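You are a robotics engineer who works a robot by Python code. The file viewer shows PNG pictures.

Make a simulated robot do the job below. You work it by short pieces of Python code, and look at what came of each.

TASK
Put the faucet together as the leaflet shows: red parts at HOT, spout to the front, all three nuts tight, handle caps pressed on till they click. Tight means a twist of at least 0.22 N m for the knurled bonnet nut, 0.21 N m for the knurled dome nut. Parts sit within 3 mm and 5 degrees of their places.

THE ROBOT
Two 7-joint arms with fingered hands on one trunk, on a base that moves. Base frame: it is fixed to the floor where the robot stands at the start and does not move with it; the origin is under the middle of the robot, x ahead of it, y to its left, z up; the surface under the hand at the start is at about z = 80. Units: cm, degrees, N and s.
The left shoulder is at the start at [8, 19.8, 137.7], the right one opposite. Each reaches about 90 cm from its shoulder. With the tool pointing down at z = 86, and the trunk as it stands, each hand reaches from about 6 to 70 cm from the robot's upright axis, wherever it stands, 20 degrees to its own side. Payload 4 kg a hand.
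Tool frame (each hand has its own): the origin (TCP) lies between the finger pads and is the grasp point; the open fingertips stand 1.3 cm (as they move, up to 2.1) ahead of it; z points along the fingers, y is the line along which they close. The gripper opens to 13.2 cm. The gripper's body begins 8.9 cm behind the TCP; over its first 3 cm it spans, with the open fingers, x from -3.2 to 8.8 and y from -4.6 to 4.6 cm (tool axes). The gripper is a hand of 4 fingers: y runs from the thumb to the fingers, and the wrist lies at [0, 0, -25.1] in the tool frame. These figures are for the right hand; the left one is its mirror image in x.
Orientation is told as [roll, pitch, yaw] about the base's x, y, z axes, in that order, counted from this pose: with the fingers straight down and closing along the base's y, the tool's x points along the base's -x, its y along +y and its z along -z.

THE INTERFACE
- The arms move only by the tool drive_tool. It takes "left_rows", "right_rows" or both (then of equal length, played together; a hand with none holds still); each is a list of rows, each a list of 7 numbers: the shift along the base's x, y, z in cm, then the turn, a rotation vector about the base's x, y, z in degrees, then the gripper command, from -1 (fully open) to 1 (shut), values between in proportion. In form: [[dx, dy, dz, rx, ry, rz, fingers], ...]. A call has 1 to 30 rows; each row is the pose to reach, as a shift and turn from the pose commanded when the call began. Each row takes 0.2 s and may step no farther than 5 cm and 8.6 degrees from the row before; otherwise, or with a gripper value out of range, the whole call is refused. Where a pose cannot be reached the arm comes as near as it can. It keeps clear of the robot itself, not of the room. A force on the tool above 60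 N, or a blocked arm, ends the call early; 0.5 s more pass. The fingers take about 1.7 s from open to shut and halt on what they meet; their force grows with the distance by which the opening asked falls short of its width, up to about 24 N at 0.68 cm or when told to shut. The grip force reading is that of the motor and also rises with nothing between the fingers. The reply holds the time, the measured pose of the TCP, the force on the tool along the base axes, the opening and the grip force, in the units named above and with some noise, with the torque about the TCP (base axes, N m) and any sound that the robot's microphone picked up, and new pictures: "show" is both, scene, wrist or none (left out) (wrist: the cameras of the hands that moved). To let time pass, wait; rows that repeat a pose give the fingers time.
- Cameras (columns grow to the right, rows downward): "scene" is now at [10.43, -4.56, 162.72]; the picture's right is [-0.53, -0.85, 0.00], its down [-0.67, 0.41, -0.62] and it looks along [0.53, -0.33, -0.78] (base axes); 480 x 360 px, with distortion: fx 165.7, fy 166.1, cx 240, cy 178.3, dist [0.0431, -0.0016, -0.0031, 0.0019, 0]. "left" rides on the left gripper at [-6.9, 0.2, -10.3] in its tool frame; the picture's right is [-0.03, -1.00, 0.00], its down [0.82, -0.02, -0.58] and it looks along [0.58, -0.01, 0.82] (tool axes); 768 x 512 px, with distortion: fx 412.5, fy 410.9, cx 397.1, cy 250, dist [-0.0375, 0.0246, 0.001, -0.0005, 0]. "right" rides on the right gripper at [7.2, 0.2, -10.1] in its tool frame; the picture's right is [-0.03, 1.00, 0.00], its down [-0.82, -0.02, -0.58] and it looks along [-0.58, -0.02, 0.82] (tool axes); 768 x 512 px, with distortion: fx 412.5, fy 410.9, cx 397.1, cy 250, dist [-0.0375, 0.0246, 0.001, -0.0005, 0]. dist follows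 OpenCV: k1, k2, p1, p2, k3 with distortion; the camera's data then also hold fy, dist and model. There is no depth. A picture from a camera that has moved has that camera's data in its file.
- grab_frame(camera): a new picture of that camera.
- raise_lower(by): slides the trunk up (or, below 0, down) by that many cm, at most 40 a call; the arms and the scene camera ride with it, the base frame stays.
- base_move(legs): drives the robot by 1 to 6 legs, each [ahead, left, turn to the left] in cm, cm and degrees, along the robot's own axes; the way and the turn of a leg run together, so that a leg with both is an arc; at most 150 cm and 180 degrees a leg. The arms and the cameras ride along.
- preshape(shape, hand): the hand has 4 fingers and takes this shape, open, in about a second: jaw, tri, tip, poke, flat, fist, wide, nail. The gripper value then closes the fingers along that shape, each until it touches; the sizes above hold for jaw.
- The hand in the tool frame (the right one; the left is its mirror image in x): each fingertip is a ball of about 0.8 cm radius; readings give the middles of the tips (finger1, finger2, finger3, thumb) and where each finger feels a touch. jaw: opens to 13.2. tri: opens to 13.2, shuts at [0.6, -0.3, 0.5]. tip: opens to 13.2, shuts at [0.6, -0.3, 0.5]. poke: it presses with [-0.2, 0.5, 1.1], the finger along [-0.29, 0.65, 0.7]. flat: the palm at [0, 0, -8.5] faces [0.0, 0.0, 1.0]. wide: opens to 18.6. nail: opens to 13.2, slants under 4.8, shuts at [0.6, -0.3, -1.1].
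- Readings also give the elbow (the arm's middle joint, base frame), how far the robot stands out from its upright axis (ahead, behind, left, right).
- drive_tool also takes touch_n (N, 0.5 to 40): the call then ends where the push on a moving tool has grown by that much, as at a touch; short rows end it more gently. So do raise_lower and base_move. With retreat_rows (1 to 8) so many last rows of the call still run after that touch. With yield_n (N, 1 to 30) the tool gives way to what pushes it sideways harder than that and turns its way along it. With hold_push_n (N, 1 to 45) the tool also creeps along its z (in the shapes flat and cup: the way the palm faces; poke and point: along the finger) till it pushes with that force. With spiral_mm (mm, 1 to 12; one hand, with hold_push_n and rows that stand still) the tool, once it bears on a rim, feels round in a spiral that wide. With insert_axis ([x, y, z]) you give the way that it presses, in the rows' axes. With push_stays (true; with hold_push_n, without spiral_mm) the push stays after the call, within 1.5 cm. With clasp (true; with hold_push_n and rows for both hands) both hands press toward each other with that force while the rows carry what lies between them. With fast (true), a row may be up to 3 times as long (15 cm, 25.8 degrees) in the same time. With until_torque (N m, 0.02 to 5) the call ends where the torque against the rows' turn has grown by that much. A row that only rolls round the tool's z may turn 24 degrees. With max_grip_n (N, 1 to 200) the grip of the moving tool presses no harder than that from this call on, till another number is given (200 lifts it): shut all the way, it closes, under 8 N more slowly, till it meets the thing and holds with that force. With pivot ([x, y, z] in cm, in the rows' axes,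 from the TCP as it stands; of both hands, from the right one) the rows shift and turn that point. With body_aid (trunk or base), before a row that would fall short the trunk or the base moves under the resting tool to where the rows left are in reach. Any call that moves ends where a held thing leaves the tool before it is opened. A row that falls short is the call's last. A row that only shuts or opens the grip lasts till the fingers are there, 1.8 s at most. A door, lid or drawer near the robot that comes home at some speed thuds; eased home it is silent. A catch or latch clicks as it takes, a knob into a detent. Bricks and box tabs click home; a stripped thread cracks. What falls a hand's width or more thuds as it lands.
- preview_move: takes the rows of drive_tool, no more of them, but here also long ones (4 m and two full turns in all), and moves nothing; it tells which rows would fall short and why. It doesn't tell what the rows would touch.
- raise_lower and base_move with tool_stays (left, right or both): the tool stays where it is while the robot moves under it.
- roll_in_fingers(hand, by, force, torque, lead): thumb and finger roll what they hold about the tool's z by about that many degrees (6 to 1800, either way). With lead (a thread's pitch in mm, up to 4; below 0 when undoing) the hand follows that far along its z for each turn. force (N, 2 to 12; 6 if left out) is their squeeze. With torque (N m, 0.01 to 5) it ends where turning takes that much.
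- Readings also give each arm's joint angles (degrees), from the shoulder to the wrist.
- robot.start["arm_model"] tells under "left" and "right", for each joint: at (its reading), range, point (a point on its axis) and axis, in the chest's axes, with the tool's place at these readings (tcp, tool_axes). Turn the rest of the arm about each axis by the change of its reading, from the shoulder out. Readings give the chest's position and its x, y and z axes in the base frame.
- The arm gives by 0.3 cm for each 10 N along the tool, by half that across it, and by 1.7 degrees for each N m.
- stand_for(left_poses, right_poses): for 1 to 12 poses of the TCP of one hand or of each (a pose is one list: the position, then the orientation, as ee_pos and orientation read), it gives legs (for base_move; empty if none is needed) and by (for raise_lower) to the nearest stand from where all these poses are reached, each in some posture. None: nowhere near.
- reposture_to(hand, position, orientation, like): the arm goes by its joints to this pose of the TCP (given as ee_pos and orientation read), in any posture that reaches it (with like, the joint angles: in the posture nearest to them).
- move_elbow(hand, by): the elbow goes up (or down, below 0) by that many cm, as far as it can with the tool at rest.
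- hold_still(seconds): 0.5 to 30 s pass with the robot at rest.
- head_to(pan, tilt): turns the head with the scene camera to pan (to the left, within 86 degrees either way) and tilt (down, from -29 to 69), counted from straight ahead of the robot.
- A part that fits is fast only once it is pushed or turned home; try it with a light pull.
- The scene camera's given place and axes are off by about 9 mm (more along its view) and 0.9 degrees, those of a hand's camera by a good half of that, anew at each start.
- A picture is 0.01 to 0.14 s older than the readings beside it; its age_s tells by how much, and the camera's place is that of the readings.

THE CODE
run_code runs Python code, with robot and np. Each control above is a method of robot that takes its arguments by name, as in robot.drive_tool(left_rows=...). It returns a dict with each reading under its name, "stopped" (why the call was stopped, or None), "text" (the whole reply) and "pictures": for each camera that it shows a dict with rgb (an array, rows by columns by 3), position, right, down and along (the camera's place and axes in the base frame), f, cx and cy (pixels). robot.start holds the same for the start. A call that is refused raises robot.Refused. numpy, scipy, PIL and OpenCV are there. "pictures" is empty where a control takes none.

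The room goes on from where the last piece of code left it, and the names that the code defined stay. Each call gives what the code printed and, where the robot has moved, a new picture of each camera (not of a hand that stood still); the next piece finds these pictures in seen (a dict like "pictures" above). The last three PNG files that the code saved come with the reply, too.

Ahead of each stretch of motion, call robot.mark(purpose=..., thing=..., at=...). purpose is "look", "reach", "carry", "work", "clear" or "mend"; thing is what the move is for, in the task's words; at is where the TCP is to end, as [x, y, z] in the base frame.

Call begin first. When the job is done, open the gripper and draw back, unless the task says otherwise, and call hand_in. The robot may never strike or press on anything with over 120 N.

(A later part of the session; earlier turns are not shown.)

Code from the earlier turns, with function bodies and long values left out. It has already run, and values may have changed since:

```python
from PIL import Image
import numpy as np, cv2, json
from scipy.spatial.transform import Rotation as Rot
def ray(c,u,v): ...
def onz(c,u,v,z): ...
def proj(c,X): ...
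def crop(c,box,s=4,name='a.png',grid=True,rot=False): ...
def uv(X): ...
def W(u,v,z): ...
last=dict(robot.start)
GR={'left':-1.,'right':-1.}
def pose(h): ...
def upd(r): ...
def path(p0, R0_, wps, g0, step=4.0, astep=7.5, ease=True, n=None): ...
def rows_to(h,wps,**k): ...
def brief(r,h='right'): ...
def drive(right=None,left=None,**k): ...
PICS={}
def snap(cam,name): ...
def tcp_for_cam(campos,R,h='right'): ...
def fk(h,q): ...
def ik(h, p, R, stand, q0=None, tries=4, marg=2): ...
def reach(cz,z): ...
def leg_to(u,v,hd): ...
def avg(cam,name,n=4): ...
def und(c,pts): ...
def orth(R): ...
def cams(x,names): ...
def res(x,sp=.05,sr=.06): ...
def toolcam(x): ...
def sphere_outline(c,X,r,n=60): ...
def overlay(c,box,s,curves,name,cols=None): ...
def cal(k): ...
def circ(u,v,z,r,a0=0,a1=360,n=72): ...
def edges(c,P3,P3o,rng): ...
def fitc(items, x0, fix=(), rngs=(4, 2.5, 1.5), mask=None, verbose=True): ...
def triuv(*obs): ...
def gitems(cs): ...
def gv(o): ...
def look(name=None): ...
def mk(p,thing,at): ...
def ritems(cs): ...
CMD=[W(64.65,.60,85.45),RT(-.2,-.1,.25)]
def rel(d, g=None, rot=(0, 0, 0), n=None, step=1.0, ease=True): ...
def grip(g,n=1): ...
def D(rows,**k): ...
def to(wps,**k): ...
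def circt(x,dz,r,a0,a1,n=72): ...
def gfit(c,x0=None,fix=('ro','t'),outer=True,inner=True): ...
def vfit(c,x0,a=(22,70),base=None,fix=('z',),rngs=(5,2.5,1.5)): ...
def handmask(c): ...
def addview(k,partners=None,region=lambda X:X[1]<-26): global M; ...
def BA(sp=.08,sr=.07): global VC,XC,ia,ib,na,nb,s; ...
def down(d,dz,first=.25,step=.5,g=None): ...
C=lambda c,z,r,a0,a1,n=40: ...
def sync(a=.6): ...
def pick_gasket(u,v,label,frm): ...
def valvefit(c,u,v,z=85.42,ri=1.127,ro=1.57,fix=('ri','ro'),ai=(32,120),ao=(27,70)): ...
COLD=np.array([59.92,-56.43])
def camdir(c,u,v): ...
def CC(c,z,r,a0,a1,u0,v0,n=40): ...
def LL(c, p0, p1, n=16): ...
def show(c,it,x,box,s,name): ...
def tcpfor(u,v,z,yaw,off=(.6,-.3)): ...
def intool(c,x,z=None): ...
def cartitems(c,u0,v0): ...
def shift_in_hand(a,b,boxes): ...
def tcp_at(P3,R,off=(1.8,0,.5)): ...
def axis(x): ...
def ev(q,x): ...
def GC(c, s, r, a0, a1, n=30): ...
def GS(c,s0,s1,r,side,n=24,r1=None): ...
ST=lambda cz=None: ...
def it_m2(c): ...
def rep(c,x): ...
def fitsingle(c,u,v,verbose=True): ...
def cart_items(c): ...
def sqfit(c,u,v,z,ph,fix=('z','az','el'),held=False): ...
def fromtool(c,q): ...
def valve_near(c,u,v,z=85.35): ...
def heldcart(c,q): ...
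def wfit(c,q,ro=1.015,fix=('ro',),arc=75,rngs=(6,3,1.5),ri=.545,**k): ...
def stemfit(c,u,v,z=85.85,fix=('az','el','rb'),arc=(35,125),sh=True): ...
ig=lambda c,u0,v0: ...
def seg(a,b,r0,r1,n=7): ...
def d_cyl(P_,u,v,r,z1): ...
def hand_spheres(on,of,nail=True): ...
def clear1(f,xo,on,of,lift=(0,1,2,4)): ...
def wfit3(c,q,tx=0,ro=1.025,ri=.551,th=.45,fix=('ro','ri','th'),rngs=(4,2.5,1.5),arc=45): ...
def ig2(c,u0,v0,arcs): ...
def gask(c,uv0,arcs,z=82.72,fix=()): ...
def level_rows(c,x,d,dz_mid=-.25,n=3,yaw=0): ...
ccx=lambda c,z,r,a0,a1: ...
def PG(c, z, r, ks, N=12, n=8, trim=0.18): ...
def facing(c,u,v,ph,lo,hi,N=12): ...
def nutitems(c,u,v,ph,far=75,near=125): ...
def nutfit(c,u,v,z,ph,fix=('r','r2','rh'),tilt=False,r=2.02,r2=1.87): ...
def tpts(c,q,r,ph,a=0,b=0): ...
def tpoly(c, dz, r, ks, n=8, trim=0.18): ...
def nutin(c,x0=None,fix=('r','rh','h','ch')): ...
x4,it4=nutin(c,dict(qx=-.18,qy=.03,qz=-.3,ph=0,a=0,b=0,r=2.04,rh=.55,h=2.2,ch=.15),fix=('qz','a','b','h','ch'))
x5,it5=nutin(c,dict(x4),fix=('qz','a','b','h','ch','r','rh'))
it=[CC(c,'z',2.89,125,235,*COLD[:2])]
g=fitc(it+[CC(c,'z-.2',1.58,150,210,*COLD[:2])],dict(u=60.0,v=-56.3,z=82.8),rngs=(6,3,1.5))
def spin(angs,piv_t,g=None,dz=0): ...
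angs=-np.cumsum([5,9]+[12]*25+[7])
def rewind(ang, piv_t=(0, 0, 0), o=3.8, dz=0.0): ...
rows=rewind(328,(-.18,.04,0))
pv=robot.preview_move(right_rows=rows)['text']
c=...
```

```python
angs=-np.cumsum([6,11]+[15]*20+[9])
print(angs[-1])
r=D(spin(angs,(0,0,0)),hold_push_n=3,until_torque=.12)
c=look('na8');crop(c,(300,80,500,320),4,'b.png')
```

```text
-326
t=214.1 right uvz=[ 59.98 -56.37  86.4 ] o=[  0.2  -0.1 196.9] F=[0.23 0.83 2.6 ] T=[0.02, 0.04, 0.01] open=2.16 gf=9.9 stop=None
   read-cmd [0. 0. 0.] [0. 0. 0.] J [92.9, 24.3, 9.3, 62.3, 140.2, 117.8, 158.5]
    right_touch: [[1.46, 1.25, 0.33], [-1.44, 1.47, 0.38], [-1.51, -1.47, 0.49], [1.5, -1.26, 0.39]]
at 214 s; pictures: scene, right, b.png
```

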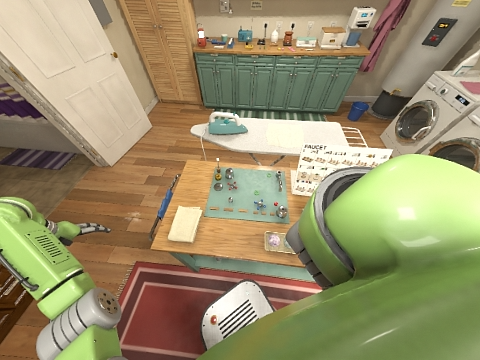

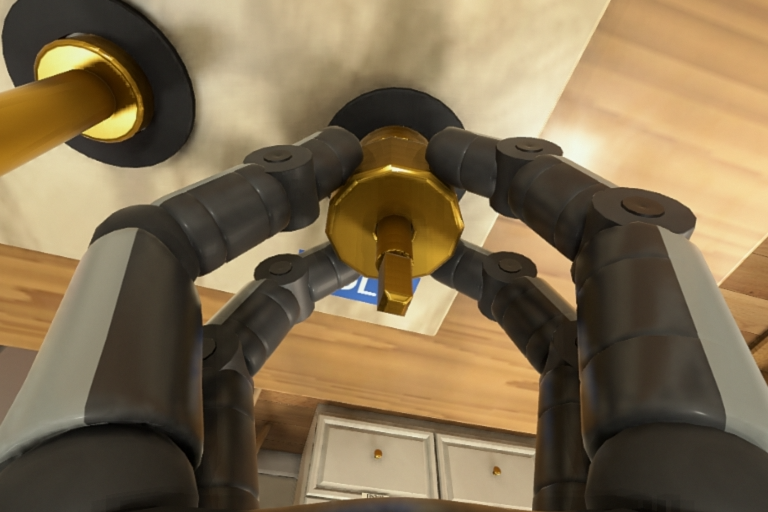

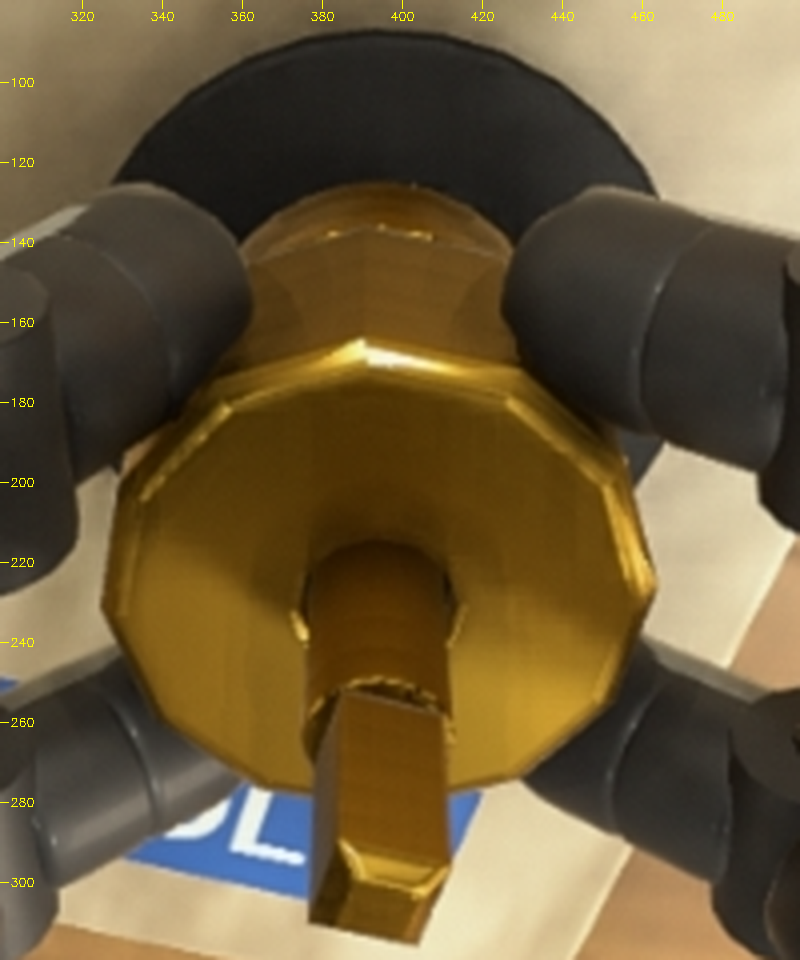

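```python
rows=rewind(331,(0,0,0),dz=.15)
r=D(rows,max_grip_n=10)
print(r['right_fingertips'])
angs=-np.cumsum([5,9]+[12]*25+[7])
r=D(spin(angs,(0,0,0)),hold_push_n=3,until_torque=.12)
c=look('na9');crop(c,(300,80,500,320),4,'b.png')
```

```text
t=220.0 right uvz=[ 59.83 -56.51  86.36] o=[  0.4  -0.3 167.8] F=[-0.21 -0.29 -0.2 ] T=[0.0, -0.03, 0.0] open=2.36 gf=7.5 stop=None
   read-cmd [-0.15 -0.15 -0.19] [ 0.2 -0.2 -0.1] J [92.9, 14.5, 36.2, 39.3, 144.4, 109.3, -167.9]
    right_touch: [[1.41, 1.46, 0.42], [-1.38, 1.31, 0.55], [-1.42, -1.36, 0.45], [1.43, -1.52, 0.56]]
[[1.77, 1.79, 0.44], [-1.78, 1.76, 0.54], [-1.88, -1.96, 0.54], [1.77, -1.82, 0.51]]
t=226.1 right uvz=[ 59.86 -56.45  86.32] o=[   0.4   -0.2 -152.9] F=[0.09 0.03 2.6 ] T=[0.0, 0.08, 0.06] open=2.3 gf=10.1 stop=None
   read-cmd [0. 0. 0.] [0. 0. 0.] J [92.9, 24.1, 9.7, 61.7, 140.6, 116.8, 149.0]
    right_touch: [[1.49, 1.29, 0.46], [-1.46, 1.28, 0.39], [-1.45, -1.37, 0.46], [1.52, -1.36, 0.45]]
at 226 s; pictures: scene, right, b.png
```

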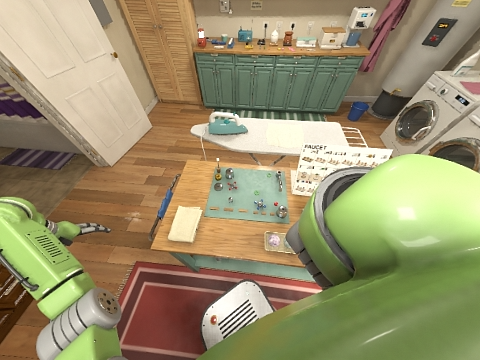

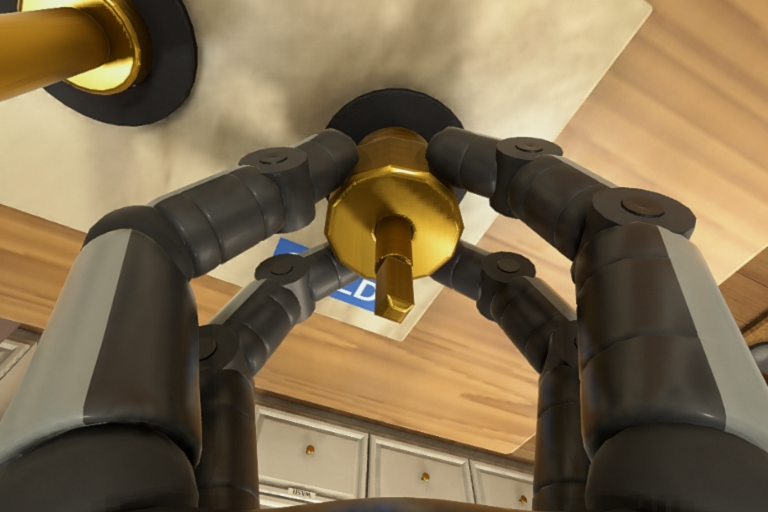

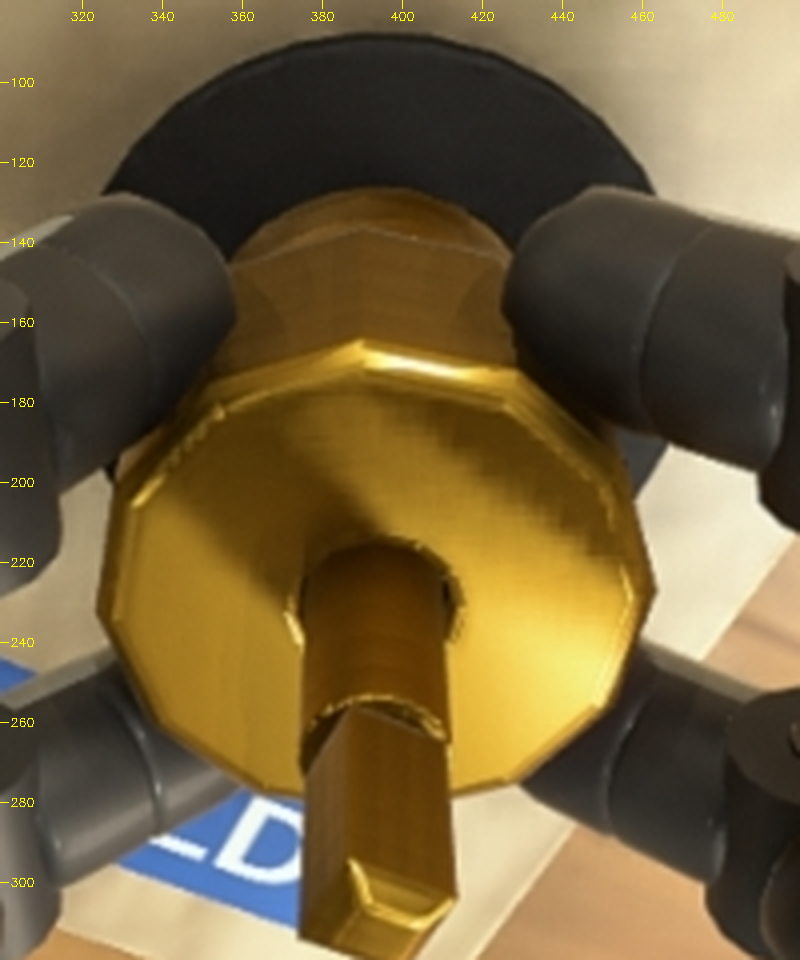

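```python
s=robot.grab_frame(camera='right');print([k for k in s.keys()]);print(s.get('text'))
r=upd(robot.hold_still(seconds=.5));print(r['right_torque'],r['right_wrist_force'])
```

```text
['stopped', 'text', 'taken', 'pictures']
taken
[0.02, 0.04, 0.01] [0.7, 0.8, 3.1]
at 227 s; pictures: scene
```

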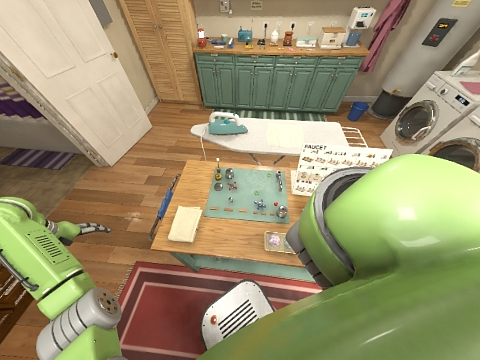

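```python
rows=rewind(303,(0,0,0),dz=.1)
r=D(rows,max_grip_n=10)
print(r['right_fingertips'])
angs=-np.cumsum([5,9]+[12]*24+[7])
r=D(spin(angs,(0,0,0)),hold_push_n=3,until_torque=.12)
c=look('na10');crop(c,(300,80,500,340),4,'b.png')
```

```text
t=232.3 right uvz=[ 59.91 -56.47  86.19] o=[  0.4  -0.4 149.8] F=[ 0.24 -0.66 -0.1 ] T=[-0.01, -0.02, 0.0] open=1.95 gf=10.3 stop=None
   read-cmd [ 0.05 -0.02 -0.23] [ 0.  -0.2 -0.3] J [92.8, 15.5, 33.9, 40.7, 144.2, 109.6, -150.1]
    right_touch: [[1.43, 1.23, 0.46], [-1.43, 1.31, 0.47], [-1.39, -1.56, 0.62], [1.53, -1.3, 0.52]]
[[1.84, 1.61, 0.45], [-1.73, 1.67, 0.51], [-1.79, -1.86, 0.54], [1.91, -1.72, 0.45]]
t=238.1 right uvz=[ 59.98 -56.47  85.99] o=[   0.4    0.2 -159.1] F=[1.69 0.61 4.2 ] T=[0.0, -0.01, 0.04] open=1.99 gf=9.8 stop=None
   read-cmd [0. 0. 0.] [0. 0. 0.] J [93.1, 24.4, 9.1, 61.6, 141.2, 116.3, 155.2]
    right_touch: [[1.55, 1.2, 0.48], [-1.54, 1.37, 0.48], [-1.51, -1.41, 0.56], [1.56, -1.3, 0.4]]
at 238 s; pictures: scene, right, b.png
```

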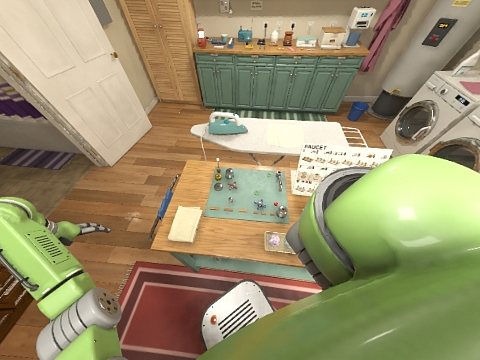

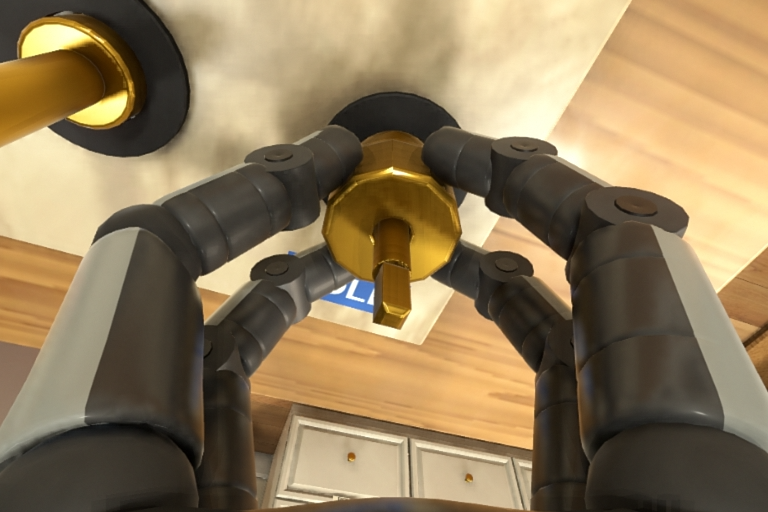

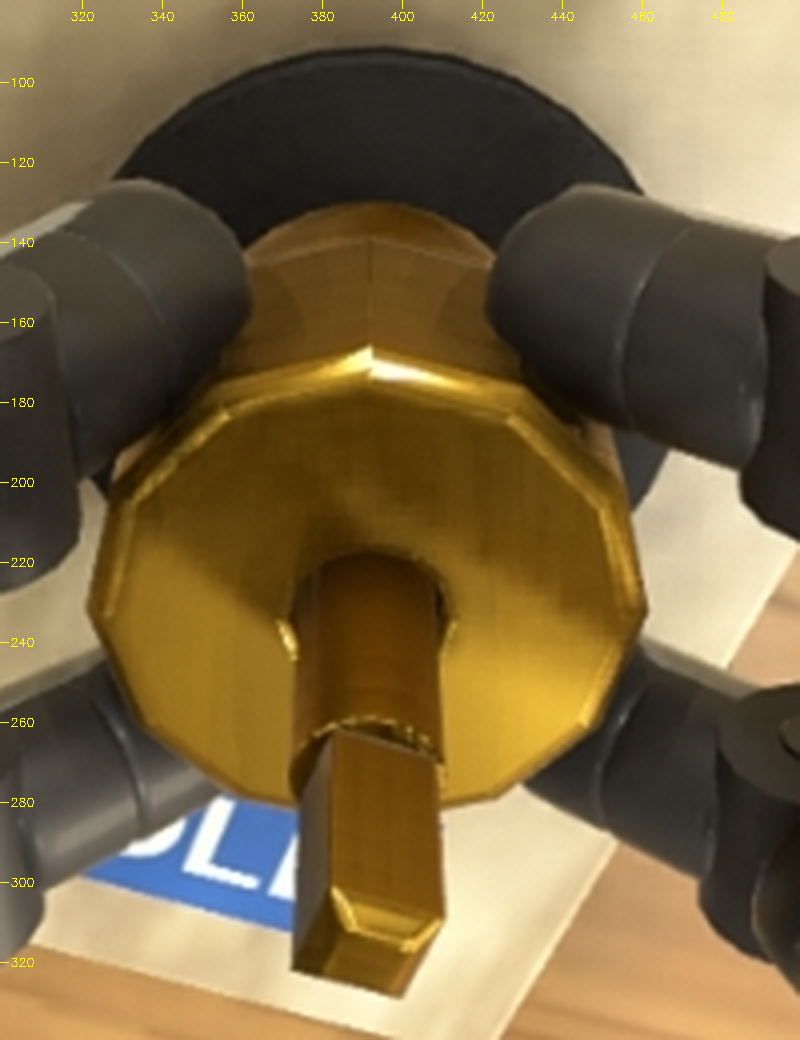

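```python
def depth(c,vh,vs,ux=393):
    p,R=c['ctcp'];o=R.T@(c['position']-p)
    xf,_=nutin(c,dict(x4,qx=0,qy=0,qz=-.5),fix=('a','b','h','ch','r','rh'))
    d=R.T@ray(c,ux,vh);th=(xf['qx']+.58-o[0])/d[0];zh=o[2]+d[2]*th
    d=R.T@ray(c,ux,vs);ts=(xf['qx']+.49-o[0])/d[0];zs=o[2]+d[2]*ts
    return round(zh,2),round(zs,2),round(zh-zs,2)
for n,vh,vs in (('na5',211,241.5),('na6',213,244),('na7',211,245),('na8',215,250),('na9',215,254),('na10',217.5,259)):
    print(n,depth(cal(n),vh,vs))
print([k for k in PICS])
```

```text
{'qx': 0.028, 'qy': 0.011, 'qz': -0.574, 'ph': -0.801, 'a': 0, 'b': 0, 'r': 2.047, 'rh': 0.57, 'h': 2.2, 'ch': 0.15} n 89 med 0.26
na5 (np.float64(-0.6), np.float64(-2.0), np.float64(1.41))
{'qx': -0.158, 'qy': 0.041, 'qz': -0.359, 'ph': -0.24, 'a': 0, 'b': 0, 'r': 2.047, 'rh': 0.57, 'h': 2.2, 'ch': 0.15} n 100 med 0.13
na6 (np.float64(-0.39), np.float64(-1.84), np.float64(1.46))
{'qx': 0.018, 'qy': -0.022, 'qz': -0.607, 'ph': -3.466, 'a': 0, 'b': 0, 'r': 2.047, 'rh': 0.57, 'h': 2.2, 'ch': 0.15} n 94 med 0.38
na7 (np.float64(-0.58), np.float64(-2.15), np.float64(1.57))
{'qx': -0.041, 'qy': -0.015, 'qz': -0.623, 'ph': -1.55, 'a': 0, 'b': 0, 'r': 2.047, 'rh': 0.57, 'h': 2.2, 'ch': 0.15} n 97 med 0.16
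na8 (np.float64(-0.7), np.float64(-2.28), np.float64(1.58))
{'qx': -0.019, 'qy': 0.005, 'qz': -0.616, 'ph': -0.564, 'a': 0, 'b': 0, 'r': 2.047, 'rh': 0.57, 'h': 2.2, 'ch': 0.15} n 87 med 0.24
na9 (np.float64(-0.74), np.float64(-2.49), np.float64(1.75))
{'qx': 0.121, 'qy': -0.037, 'qz': -0.782, 'ph': 0.377, 'a': 0, 'b': 0, 'r': 2.047, 'rh': 0.57, 'h': 2.2, 'ch': 0.15} n 41 med 0.21
na10 (np.float64(-1.11), np.float64(-2.88), np.float64(1.77))
['r1', 'l1', 's1', 'leafA', 'leafB', 'f1', 'f2', 'g1', 'R0', 'g2', 'g2b', 't', 'v9', 'h1', 'h2', 'h3', 'h4', 'v14', 'g3', 'v15', 'c1', 'c2', 'c3', 'c4', 'v20', 'g4', 'v21', 'k1', 'k2', 'k3', 'rc1', 'rc2', 'rc3', 'rc4', 'rc5', 's2', 'm1', 'm2', 'm3', 'm4', 'v34', 'v35', 'm6', 'm7', 'm8', 'm9', 'm10', 'n1', 'n2', 'n3', 'n4', 'n5', 'n6', 'n7', 'b1', 'b2', 'b3', 'b4', 'b5', 'b6', 'w1', 'w2', 'w3', 'w4', 'w5', 'w6', 'w7', 'w8', 'w9', 'w10', 'x1', 'x2', 'x3', 'x4', 'x5', 'x6', 'x7', 'x8', 'x8b', 'x9', 'l2', 'na1', 'na2', 'na3', 'na4', 'na5', 'na6', 'na7', 'na8', 'na9', 'na10']
at 238 s; pictures: none, as the robot has not moved
```

```python
rows=rewind(301,(0,-.08,0),dz=.35)
r=D(rows,max_grip_n=10)
print(r['right_fingertips'])
angs=-np.cumsum([5,9]+[12]*25+[5])
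r=D(spin(angs,(0,0,0)),hold_push_n=2,until_torque=.12)
c=look('na11');crop(c,(300,80,500,340),4,'b.png')
```

```text
t=243.8 right uvz=[ 59.89 -56.33  86.23] o=[  0.6  -0.2 141.9] F=[-0.07  0.19  1.2 ] T=[-0.03, 0.0, 0.03] open=2.08 gf=7.3 stop=None
   read-cmd [-0.05  0.07 -0.11] [ 0.2 -0.4  0. ] J [92.8, 15.4, 33.5, 41.5, 143.9, 110.2, -142.4]
    right_touch: [[1.42, 1.39, 0.48], [-1.41, 1.35, 0.48], [-1.35, -1.38, 0.47], [1.45, -1.43, 0.49]]
[[1.76, 1.85, 0.53], [-1.73, 1.67, 0.51], [-1.77, -1.76, 0.47], [1.9, -1.79, 0.47]]
t=248.2 right uvz=[ 59.88 -56.44  86.1 ] o=[  0.2   0.1 -68.2] F=[ 1.28  0.57 -0.3 ] T=[0.0, -0.03, -0.19] open=2.02 gf=9.6 stop=stopped in row 20 (right hand): the torque grew by the amount asked; the commanded pose is now the measured one
   read-cmd [0. 0. 0.] [0. 0. 0.] J [93.1, 22.1, 15.2, 57.0, 141.7, 115.7, 64.5]
    right_touch: [[1.53, 1.36, 0.52], [-1.47, 1.3, 0.52], [-1.5, -1.31, 0.35], [1.5, -1.28, 0.46]]
    stopped in row 20 (right hand): the torque grew by the amount asked; the commanded pose is now the measured one
at 248 s; pictures: scene, right, b.png
```

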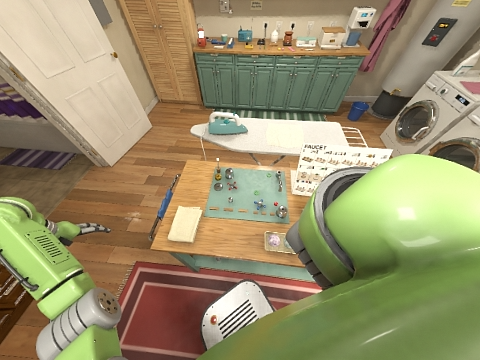

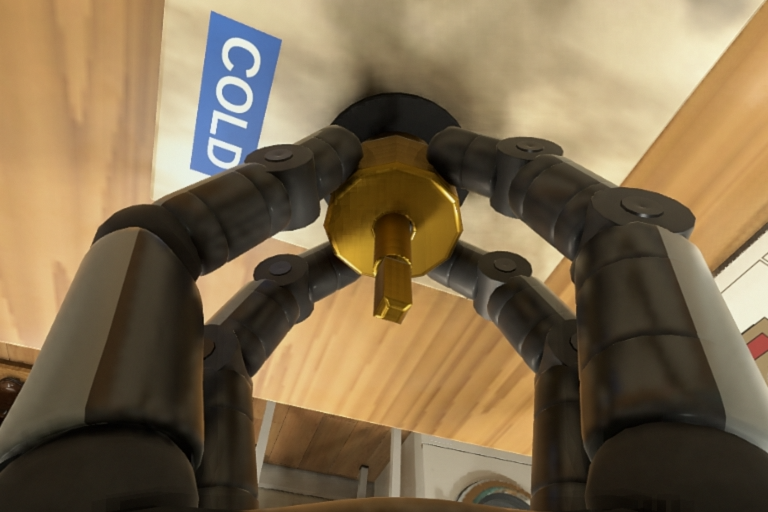

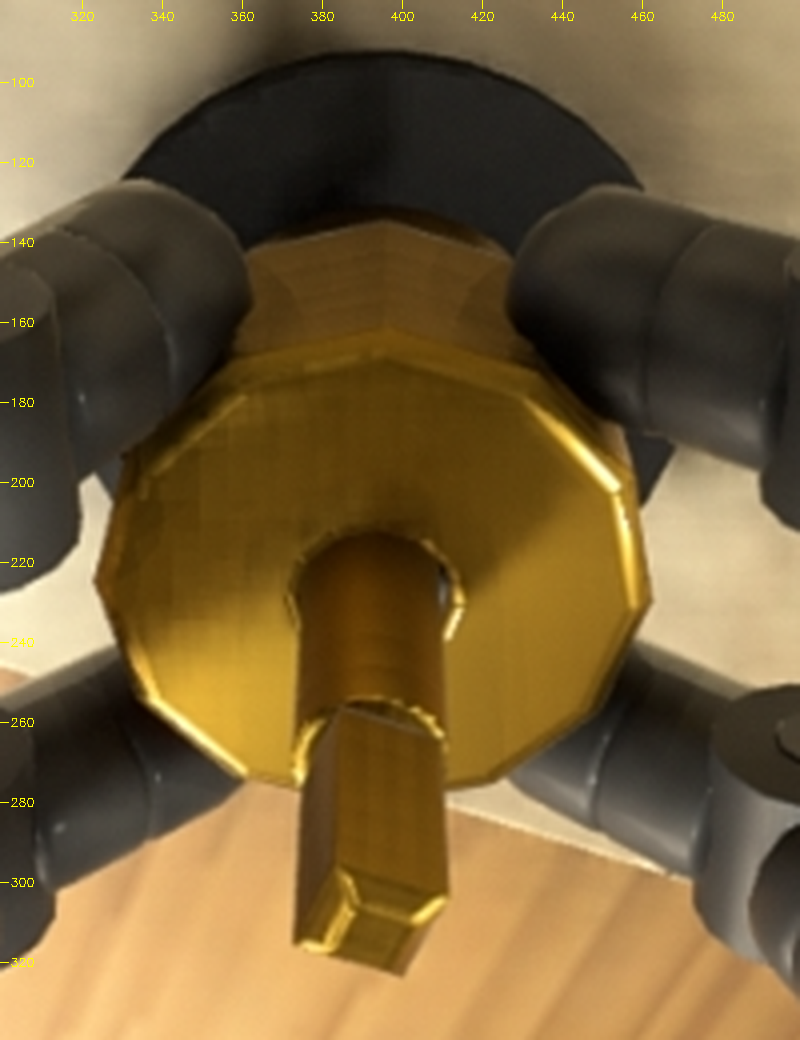

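```python
angs=-np.cumsum([2]*3+[1.5]*24)
r=D(spin(angs,(0,0,0)),until_torque=.50,max_grip_n=16)
print(r['text'])
c=look('na12');crop(c,(300,80,500,340),4,'b.png')
```

```text
t=253.5 right uvz=[ 59.88 -56.44  86.07] o=[  0.    0.1 -87.3] F=[-2.15  0.08 -1.  ] T=[-0.02, -0.02, 0.32] open=2.05 gf=15.9 stop=stopped in row 14 (right hand): the torque grew by the amount asked; the commanded pose is now the measured one
   read-cmd [0. 0. 0.] [0. 0. 0.] J [93.1, 22.6, 13.8, 58.0, 141.5, 116.0, 83.6]
    right_touch: [[1.6, 1.32, 0.36], [-1.5, 1.25, 0.55], [-1.5, -1.38, 0.53], [1.49, -1.32, 0.41]]
    stopped in row 14 (right hand): the torque grew by the amount asked; the commanded pose is now the measured one
t: 253.5
left_ee_pos: [51.15, 38.92, 101.91]
left_orientation: [0.4, 0.0, 55.0]
left_wrist_force: [0.1, -0.5, 0.0]
left_torque: [-0.02, -0.01, 0.01]
left_opening: 13.2
left_finger_force: 0.0
left_shape: jaw
left_fingertips: [[-1.84, 7.43, 0.47], [1.75, 7.39, 0.51], [1.81, -7.44, 0.51], [-1.77, -7.35, 0.53]]
left_joint angles: [15.8, 8.9, 47.2, 61.0, 109.0, 160.3, -139.9]
left_elbow: [27.19, 22.92, 115.88]
right_ee_pos: [37.22, -73.39, 86.07]
right_orientation: [0.0, 0.1, -107.1]
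right_wrist_force: [-2.0, 0.8, -1.0]
right_torque: [-0.02, -0.02, 0.32]
right_opening: 2.05
right_finger_force: 15.9
right_shape: jaw
right_fingertips: [[1.84, 1.6, 0.43], [-1.78, 1.6, 0.54], [-1.8, -1.67, 0.35], [1.86, -1.77, 0.38]]
right_touch: [[1.6, 1.32, 0.36], [-1.5, 1.25, 0.55], [-1.5, -1.38, 0.53], [1.49, -1.32, 0.41]]
right_joint angles: [93.1, 22.6, 13.8, 58.0, 141.5, 116.0, 83.6]
right_elbow: [29.09, -43.53, 111.99]
right joints allow a turn about the tool's z of: [90.0, -260.0]
trunk travel left (down, up): [-79.8, 4.2]
robot x, y, heading: [10.48, -8.82, 18.4]
stands out: [61.8, 27.5, 40.9, 75.9]
chest position: [10.56, -8.86, 139.3]
chest axes: [[0.95, 0.3121, -0.0013], [-0.3121, 0.95, 0.0012], [0.0016, -0.0007, 1.0]]
head pan, tilt: [-31.7, 51.5]
stopped in row 14 (right hand): the torque grew by the amount asked; the commanded pose is now the measured one
at 253 s; pictures: scene, right, b.png
```

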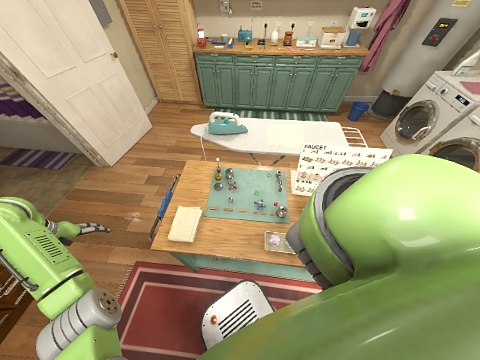

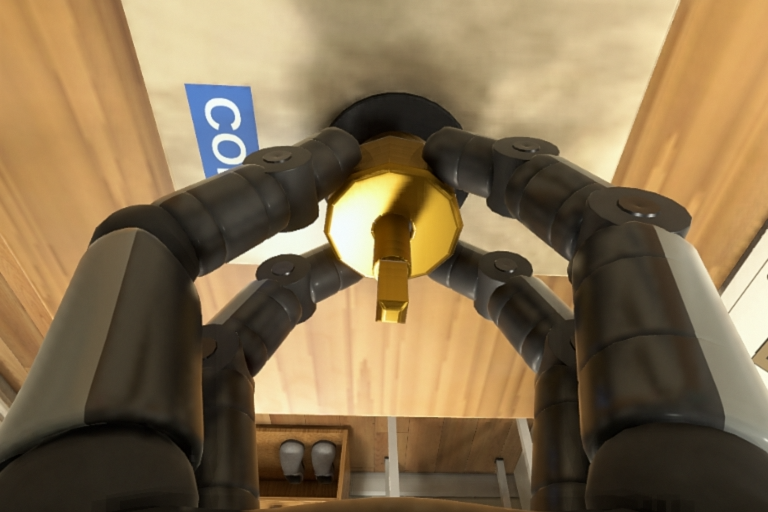

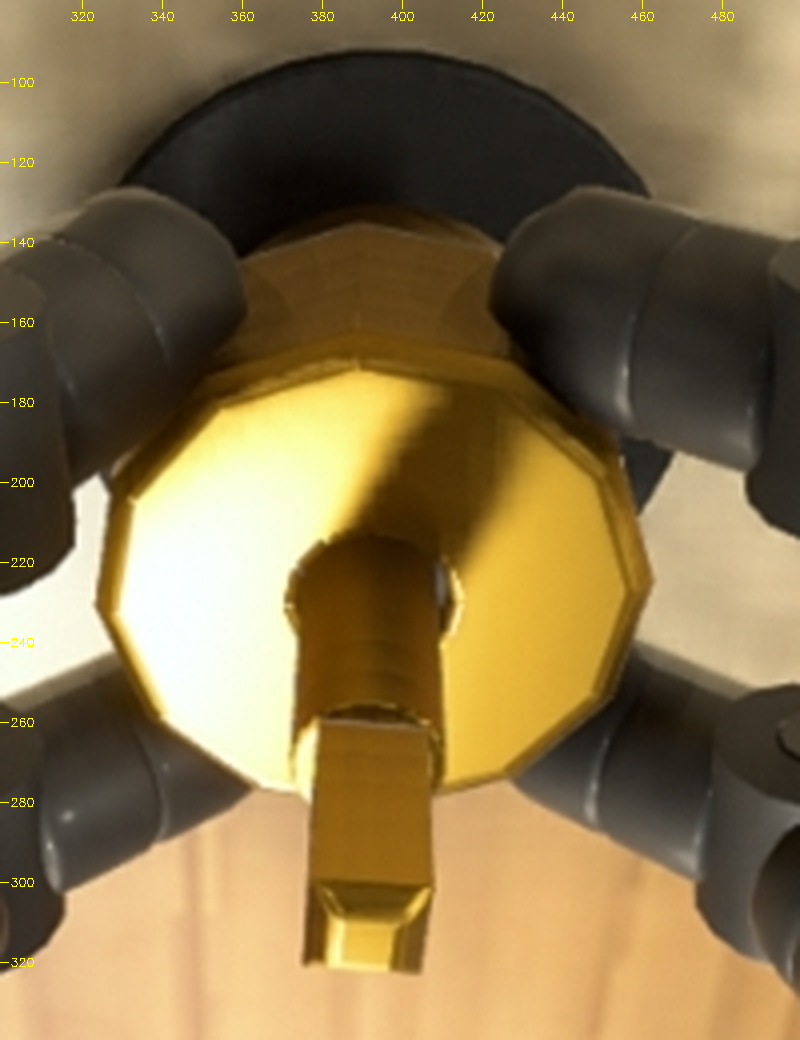

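```python
for k,cc in PICS.items():
    try:
        if cc['rgb'].shape[1]!=768: continue
        P=W(92,18,84);d=P-cc['position']
        if d@cc['along']<0: continue
        q=proj(cc,P[None])[0]
        if 0<q[0]<768 and 0<q[1]<512 and d@cc['along']/np.linalg.norm(d)>.6: print(k,q.round(),np.linalg.norm(d).round(1),uv(cc['position']).round(1))
    except Exception as e: print(k,e)
s=robot.grab_frame(camera='scene')['pictures']['scene'];PICS['s3']=s
crop(s,(190,145,310,235),9,'a.png')
for px in [(33,300),(0,217),(20,280)]: print(px,uv(onz(s,*px,0)).round(),uv(onz(s,*px,80)).round())
```

```text
r1 invalid index to scalar variable.
l1 invalid index to scalar variable.
leafA invalid index to scalar variable.
leafB invalid index to scalar variable.
f1 invalid index to scalar variable.
f2 invalid index to scalar variable.
g1 invalid index to scalar variable.
R0 invalid index to scalar variable.
g2 invalid index to scalar variable.
g2b invalid index to scalar variable.
t invalid index to scalar variable.
v9 invalid index to scalar variable.
h1 invalid index to scalar variable.
h2 invalid index to scalar variable.
h3 invalid index to scalar variable.
h4 invalid index to scalar variable.
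v14 invalid index to scalar variable.
g3 invalid index to scalar variable.
v15 invalid index to scalar variable.
c1 invalid index to scalar variable.
c2 invalid index to scalar variable.
c3 invalid index to scalar variable.
c4 invalid index to scalar variable.
v20 invalid index to scalar variable.
g4 invalid index to scalar variable.
v21 invalid index to scalar variable.
k1 invalid index to scalar variable.
k2 invalid index to scalar variable.
k3 invalid index to scalar variable.
rc1 invalid index to scalar variable.
rc2 invalid index to scalar variable.
rc3 invalid index to scalar variable.
rc4 invalid index to scalar variable.
rc5 invalid index to scalar variable.
m1 invalid index to scalar variable.
m2 invalid index to scalar variable.
m3 invalid index to scalar variable.
m4 invalid index to scalar variable.
v34 invalid index to scalar variable.
v35 invalid index to scalar variable.
m6 invalid index to scalar variable.
m7 invalid index to scalar variable.
m8 invalid index to scalar variable.
m9 invalid index to scalar variable.
m10 invalid index to scalar variable.
n1 invalid index to scalar variable.
n2 invalid index to scalar variable.
n3 invalid index to scalar variable.
n4 invalid index to scalar variable.
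n5 invalid index to scalar variable.
n6 invalid index to scalar variable.
n7 invalid index to scalar variable.
b1 invalid index to scalar variable.
b2 invalid index to scalar variable.
b3 invalid index to scalar variable.
b4 invalid index to scalar variable.
b5 invalid index to scalar variable.
b6 invalid index to scalar variable.
w1 invalid index to scalar variable.
w2 invalid index to scalar variable.
w3 invalid index to scalar variable.
w4 invalid index to scalar variable.
w5 invalid index to scalar variable.
w6 invalid index to scalar variable.
w7 invalid index to scalar variable.
w8 invalid index to scalar variable.
w9 invalid index to scalar variable.
w10 invalid index to scalar variable.
x1 invalid index to scalar variable.
x2 invalid index to scalar variable.
x3 invalid index to scalar variable.
x4 invalid index to scalar variable.
x5 invalid index to scalar variable.
x6 invalid index to scalar variable.
x7 invalid index to scalar variable.
x8 invalid index to scalar variable.
x8b invalid index to scalar variable.
x9 invalid index to scalar variable.
l2 invalid index to scalar variable.
na1 invalid index to scalar variable.
na2 invalid index to scalar variable.
na3 invalid index to scalar variable.
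na4 invalid index to scalar variable.
na5 invalid index to scalar variable.
na7 invalid index to scalar variable.
(33, 300) [ 17. 157.   0.] [20. 79. 80.]
(0, 217) [ 76. 247.   0.] [ 50. 125.  80.]
(20, 280) [ 28. 178.   0.] [26. 90. 80.]
at 253 s; pictures: a.png
```

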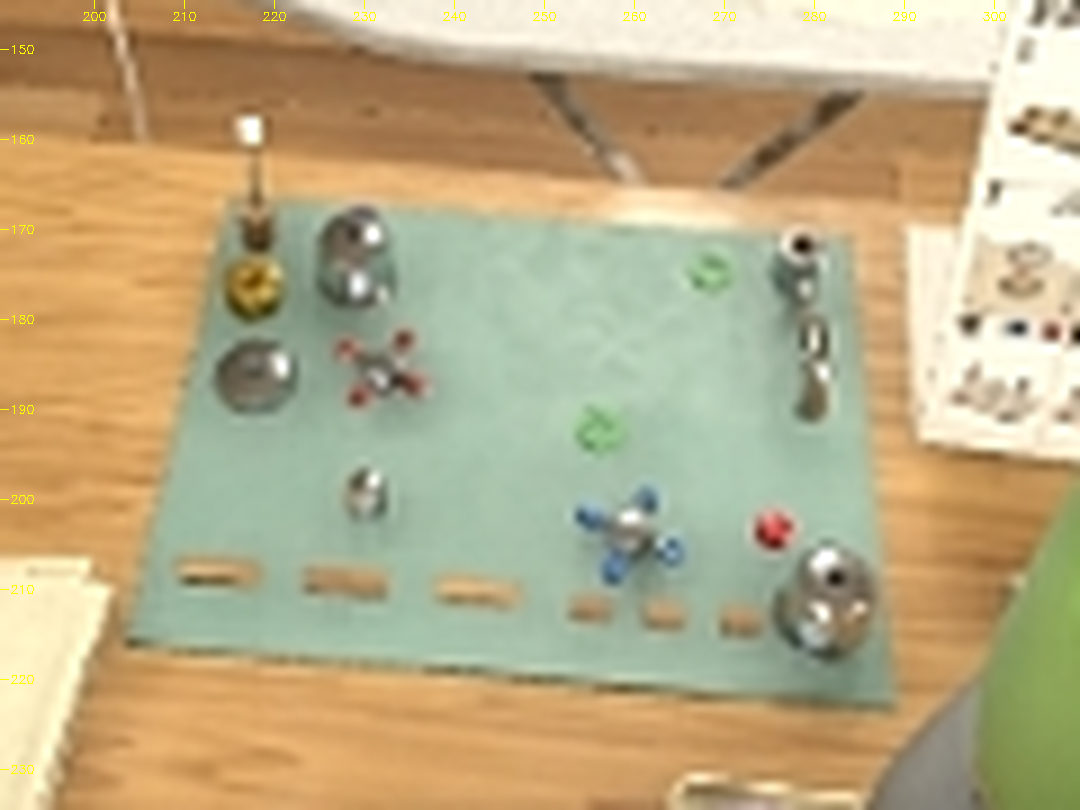

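```python
print('nutB',uv(onz(s,217.8,176.3,82.3)).round(1),'cork',uv(onz(s,218,170.8,82)).round(1),'flange',uv(onz(s,218,186.3,81.8)).round(1))
for z in (88,89,90,91,92): print(z,uv(onz(s,217.3,159,z)).round(1))
for k,cc in PICS.items():
    if cc['rgb'].shape[1]!=768: continue
    P=W(92,18,84);d=P-cc['position']
    if d@cc['along']/np.linalg.norm(d)<.6: continue
    q=np.ravel(proj(cc,P[None]))
    if 0<q[0]<768 and 0<q[1]<512: print(k,q.round(),np.linalg.norm(d).round(1),uv(cc['position']).round(1))
```

```text
nutB [87.9 19.3 82.3] cork [92.7 20.1 82. ] flange [80.6 17.8 81.8]
88 [97.4 20.9 88. ]
89 [96.4 20.5 89. ]
90 [95.4 20.2 90. ]
91 [94.5 19.9 91. ]
92 [93.5 19.6 92. ]
r1 [466. 475.] 57.6 [ 55.9 -19.3 108.9]
g1 [596. 478.] 45.5 [ 53.8   1.  102. ]
b1 [126. 413.] 33.1 [70.  -1.4 99.3]
b2 [112. 442.] 32.2 [70.1 -1.4 97.3]
b3 [112. 442.] 32.2 [70.  -1.4 97.3]
w1 [729. 394.] 31.2 [71.2 -0.4 98.2]
at 253 s; pictures: none, as the robot has not moved
```

```python
crop(cal('b1'),(0,330,220,512),5,'a.png');crop(cal('w1'),(600,300,768,512),5,'b.png');crop(cal('g1'),(520,400,700,512),6,'c.png')
```

```text
at 253 s; pictures: a.png, b.png, c.png
```

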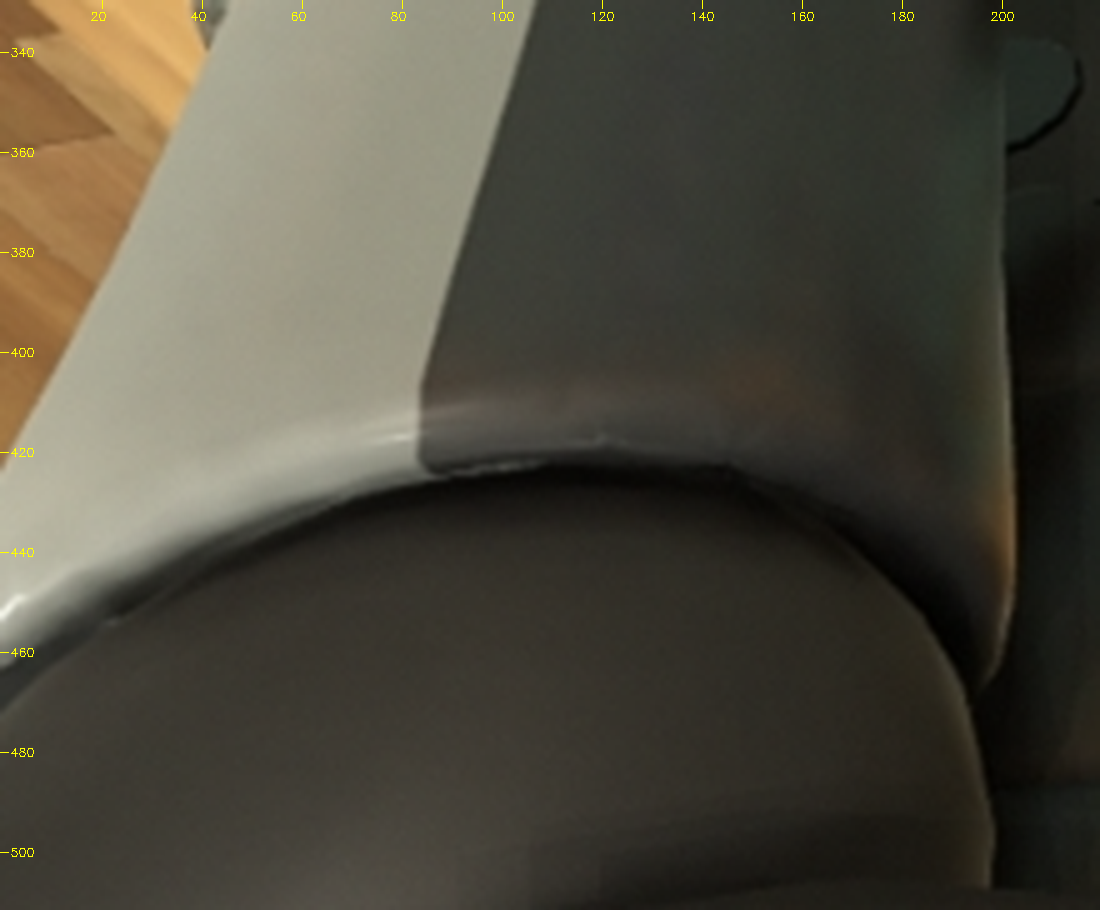

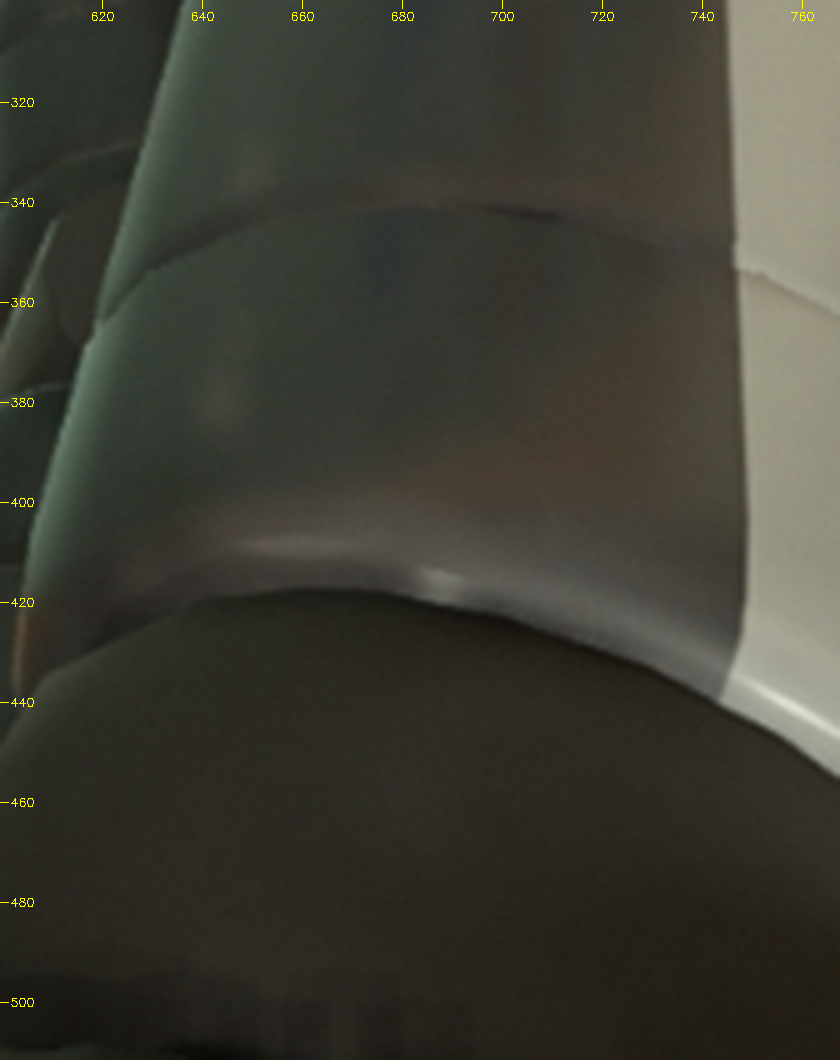

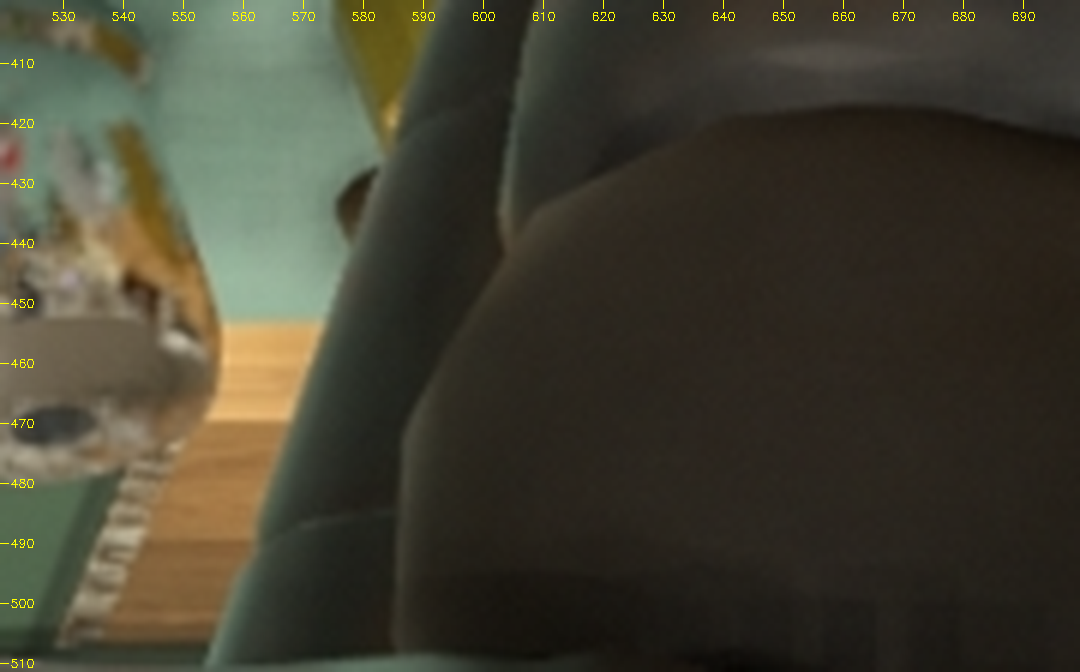

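```python
def views(P3,lim=30):
    out=[]
    for k,cc in PICS.items():
        if cc['rgb'].shape[1]!=768: continue
        P=W(*P3);d=P-cc['position']
        if d@cc['along']/np.linalg.norm(d)<.6: continue
        q=np.ravel(proj(cc,P[None]))
        if 30<q[0]<738 and 20<q[1]<490 and np.linalg.norm(d)<lim: out.append((k,q.round(),round(np.linalg.norm(d),1),round(np.degrees(np.arcsin(-d[2]/np.linalg.norm(d))))))
    return out
def sheet(P3,lim=30,half=4.0,file='a.png',ks=None,T=220):
    vs=[v for v in views(P3,lim) if ks is None or v[0] in ks][:24];n=len(vs);cols=min(6,n);im=Image.new('RGB',(cols*T,-(-n//cols)*T))
    for i,(k,q,d,el) in enumerate(vs):
        h=half*412/d*1.15;t=np.array(Image.fromarray(PICS[k]['rgb']).crop((int(q[0]-h),int(q[1]-h),int(q[0]+h),int(q[1]+h))).resize((T,T),Image.LANCZOS))
        cv2.putText(t,f'{k} {el}',(3,14),0,.5,(255,255,0),1);im.paste(Image.fromarray(t),(i%cols*T,i//cols*T))
    im.save(file)
sheet((65.45,-20.16,83.5),45,4.5,'a.png');sheet((88.36,11.38,83.5),50,7,'b.png')
```

```text
at 253 s; pictures: a.png, b.png
```

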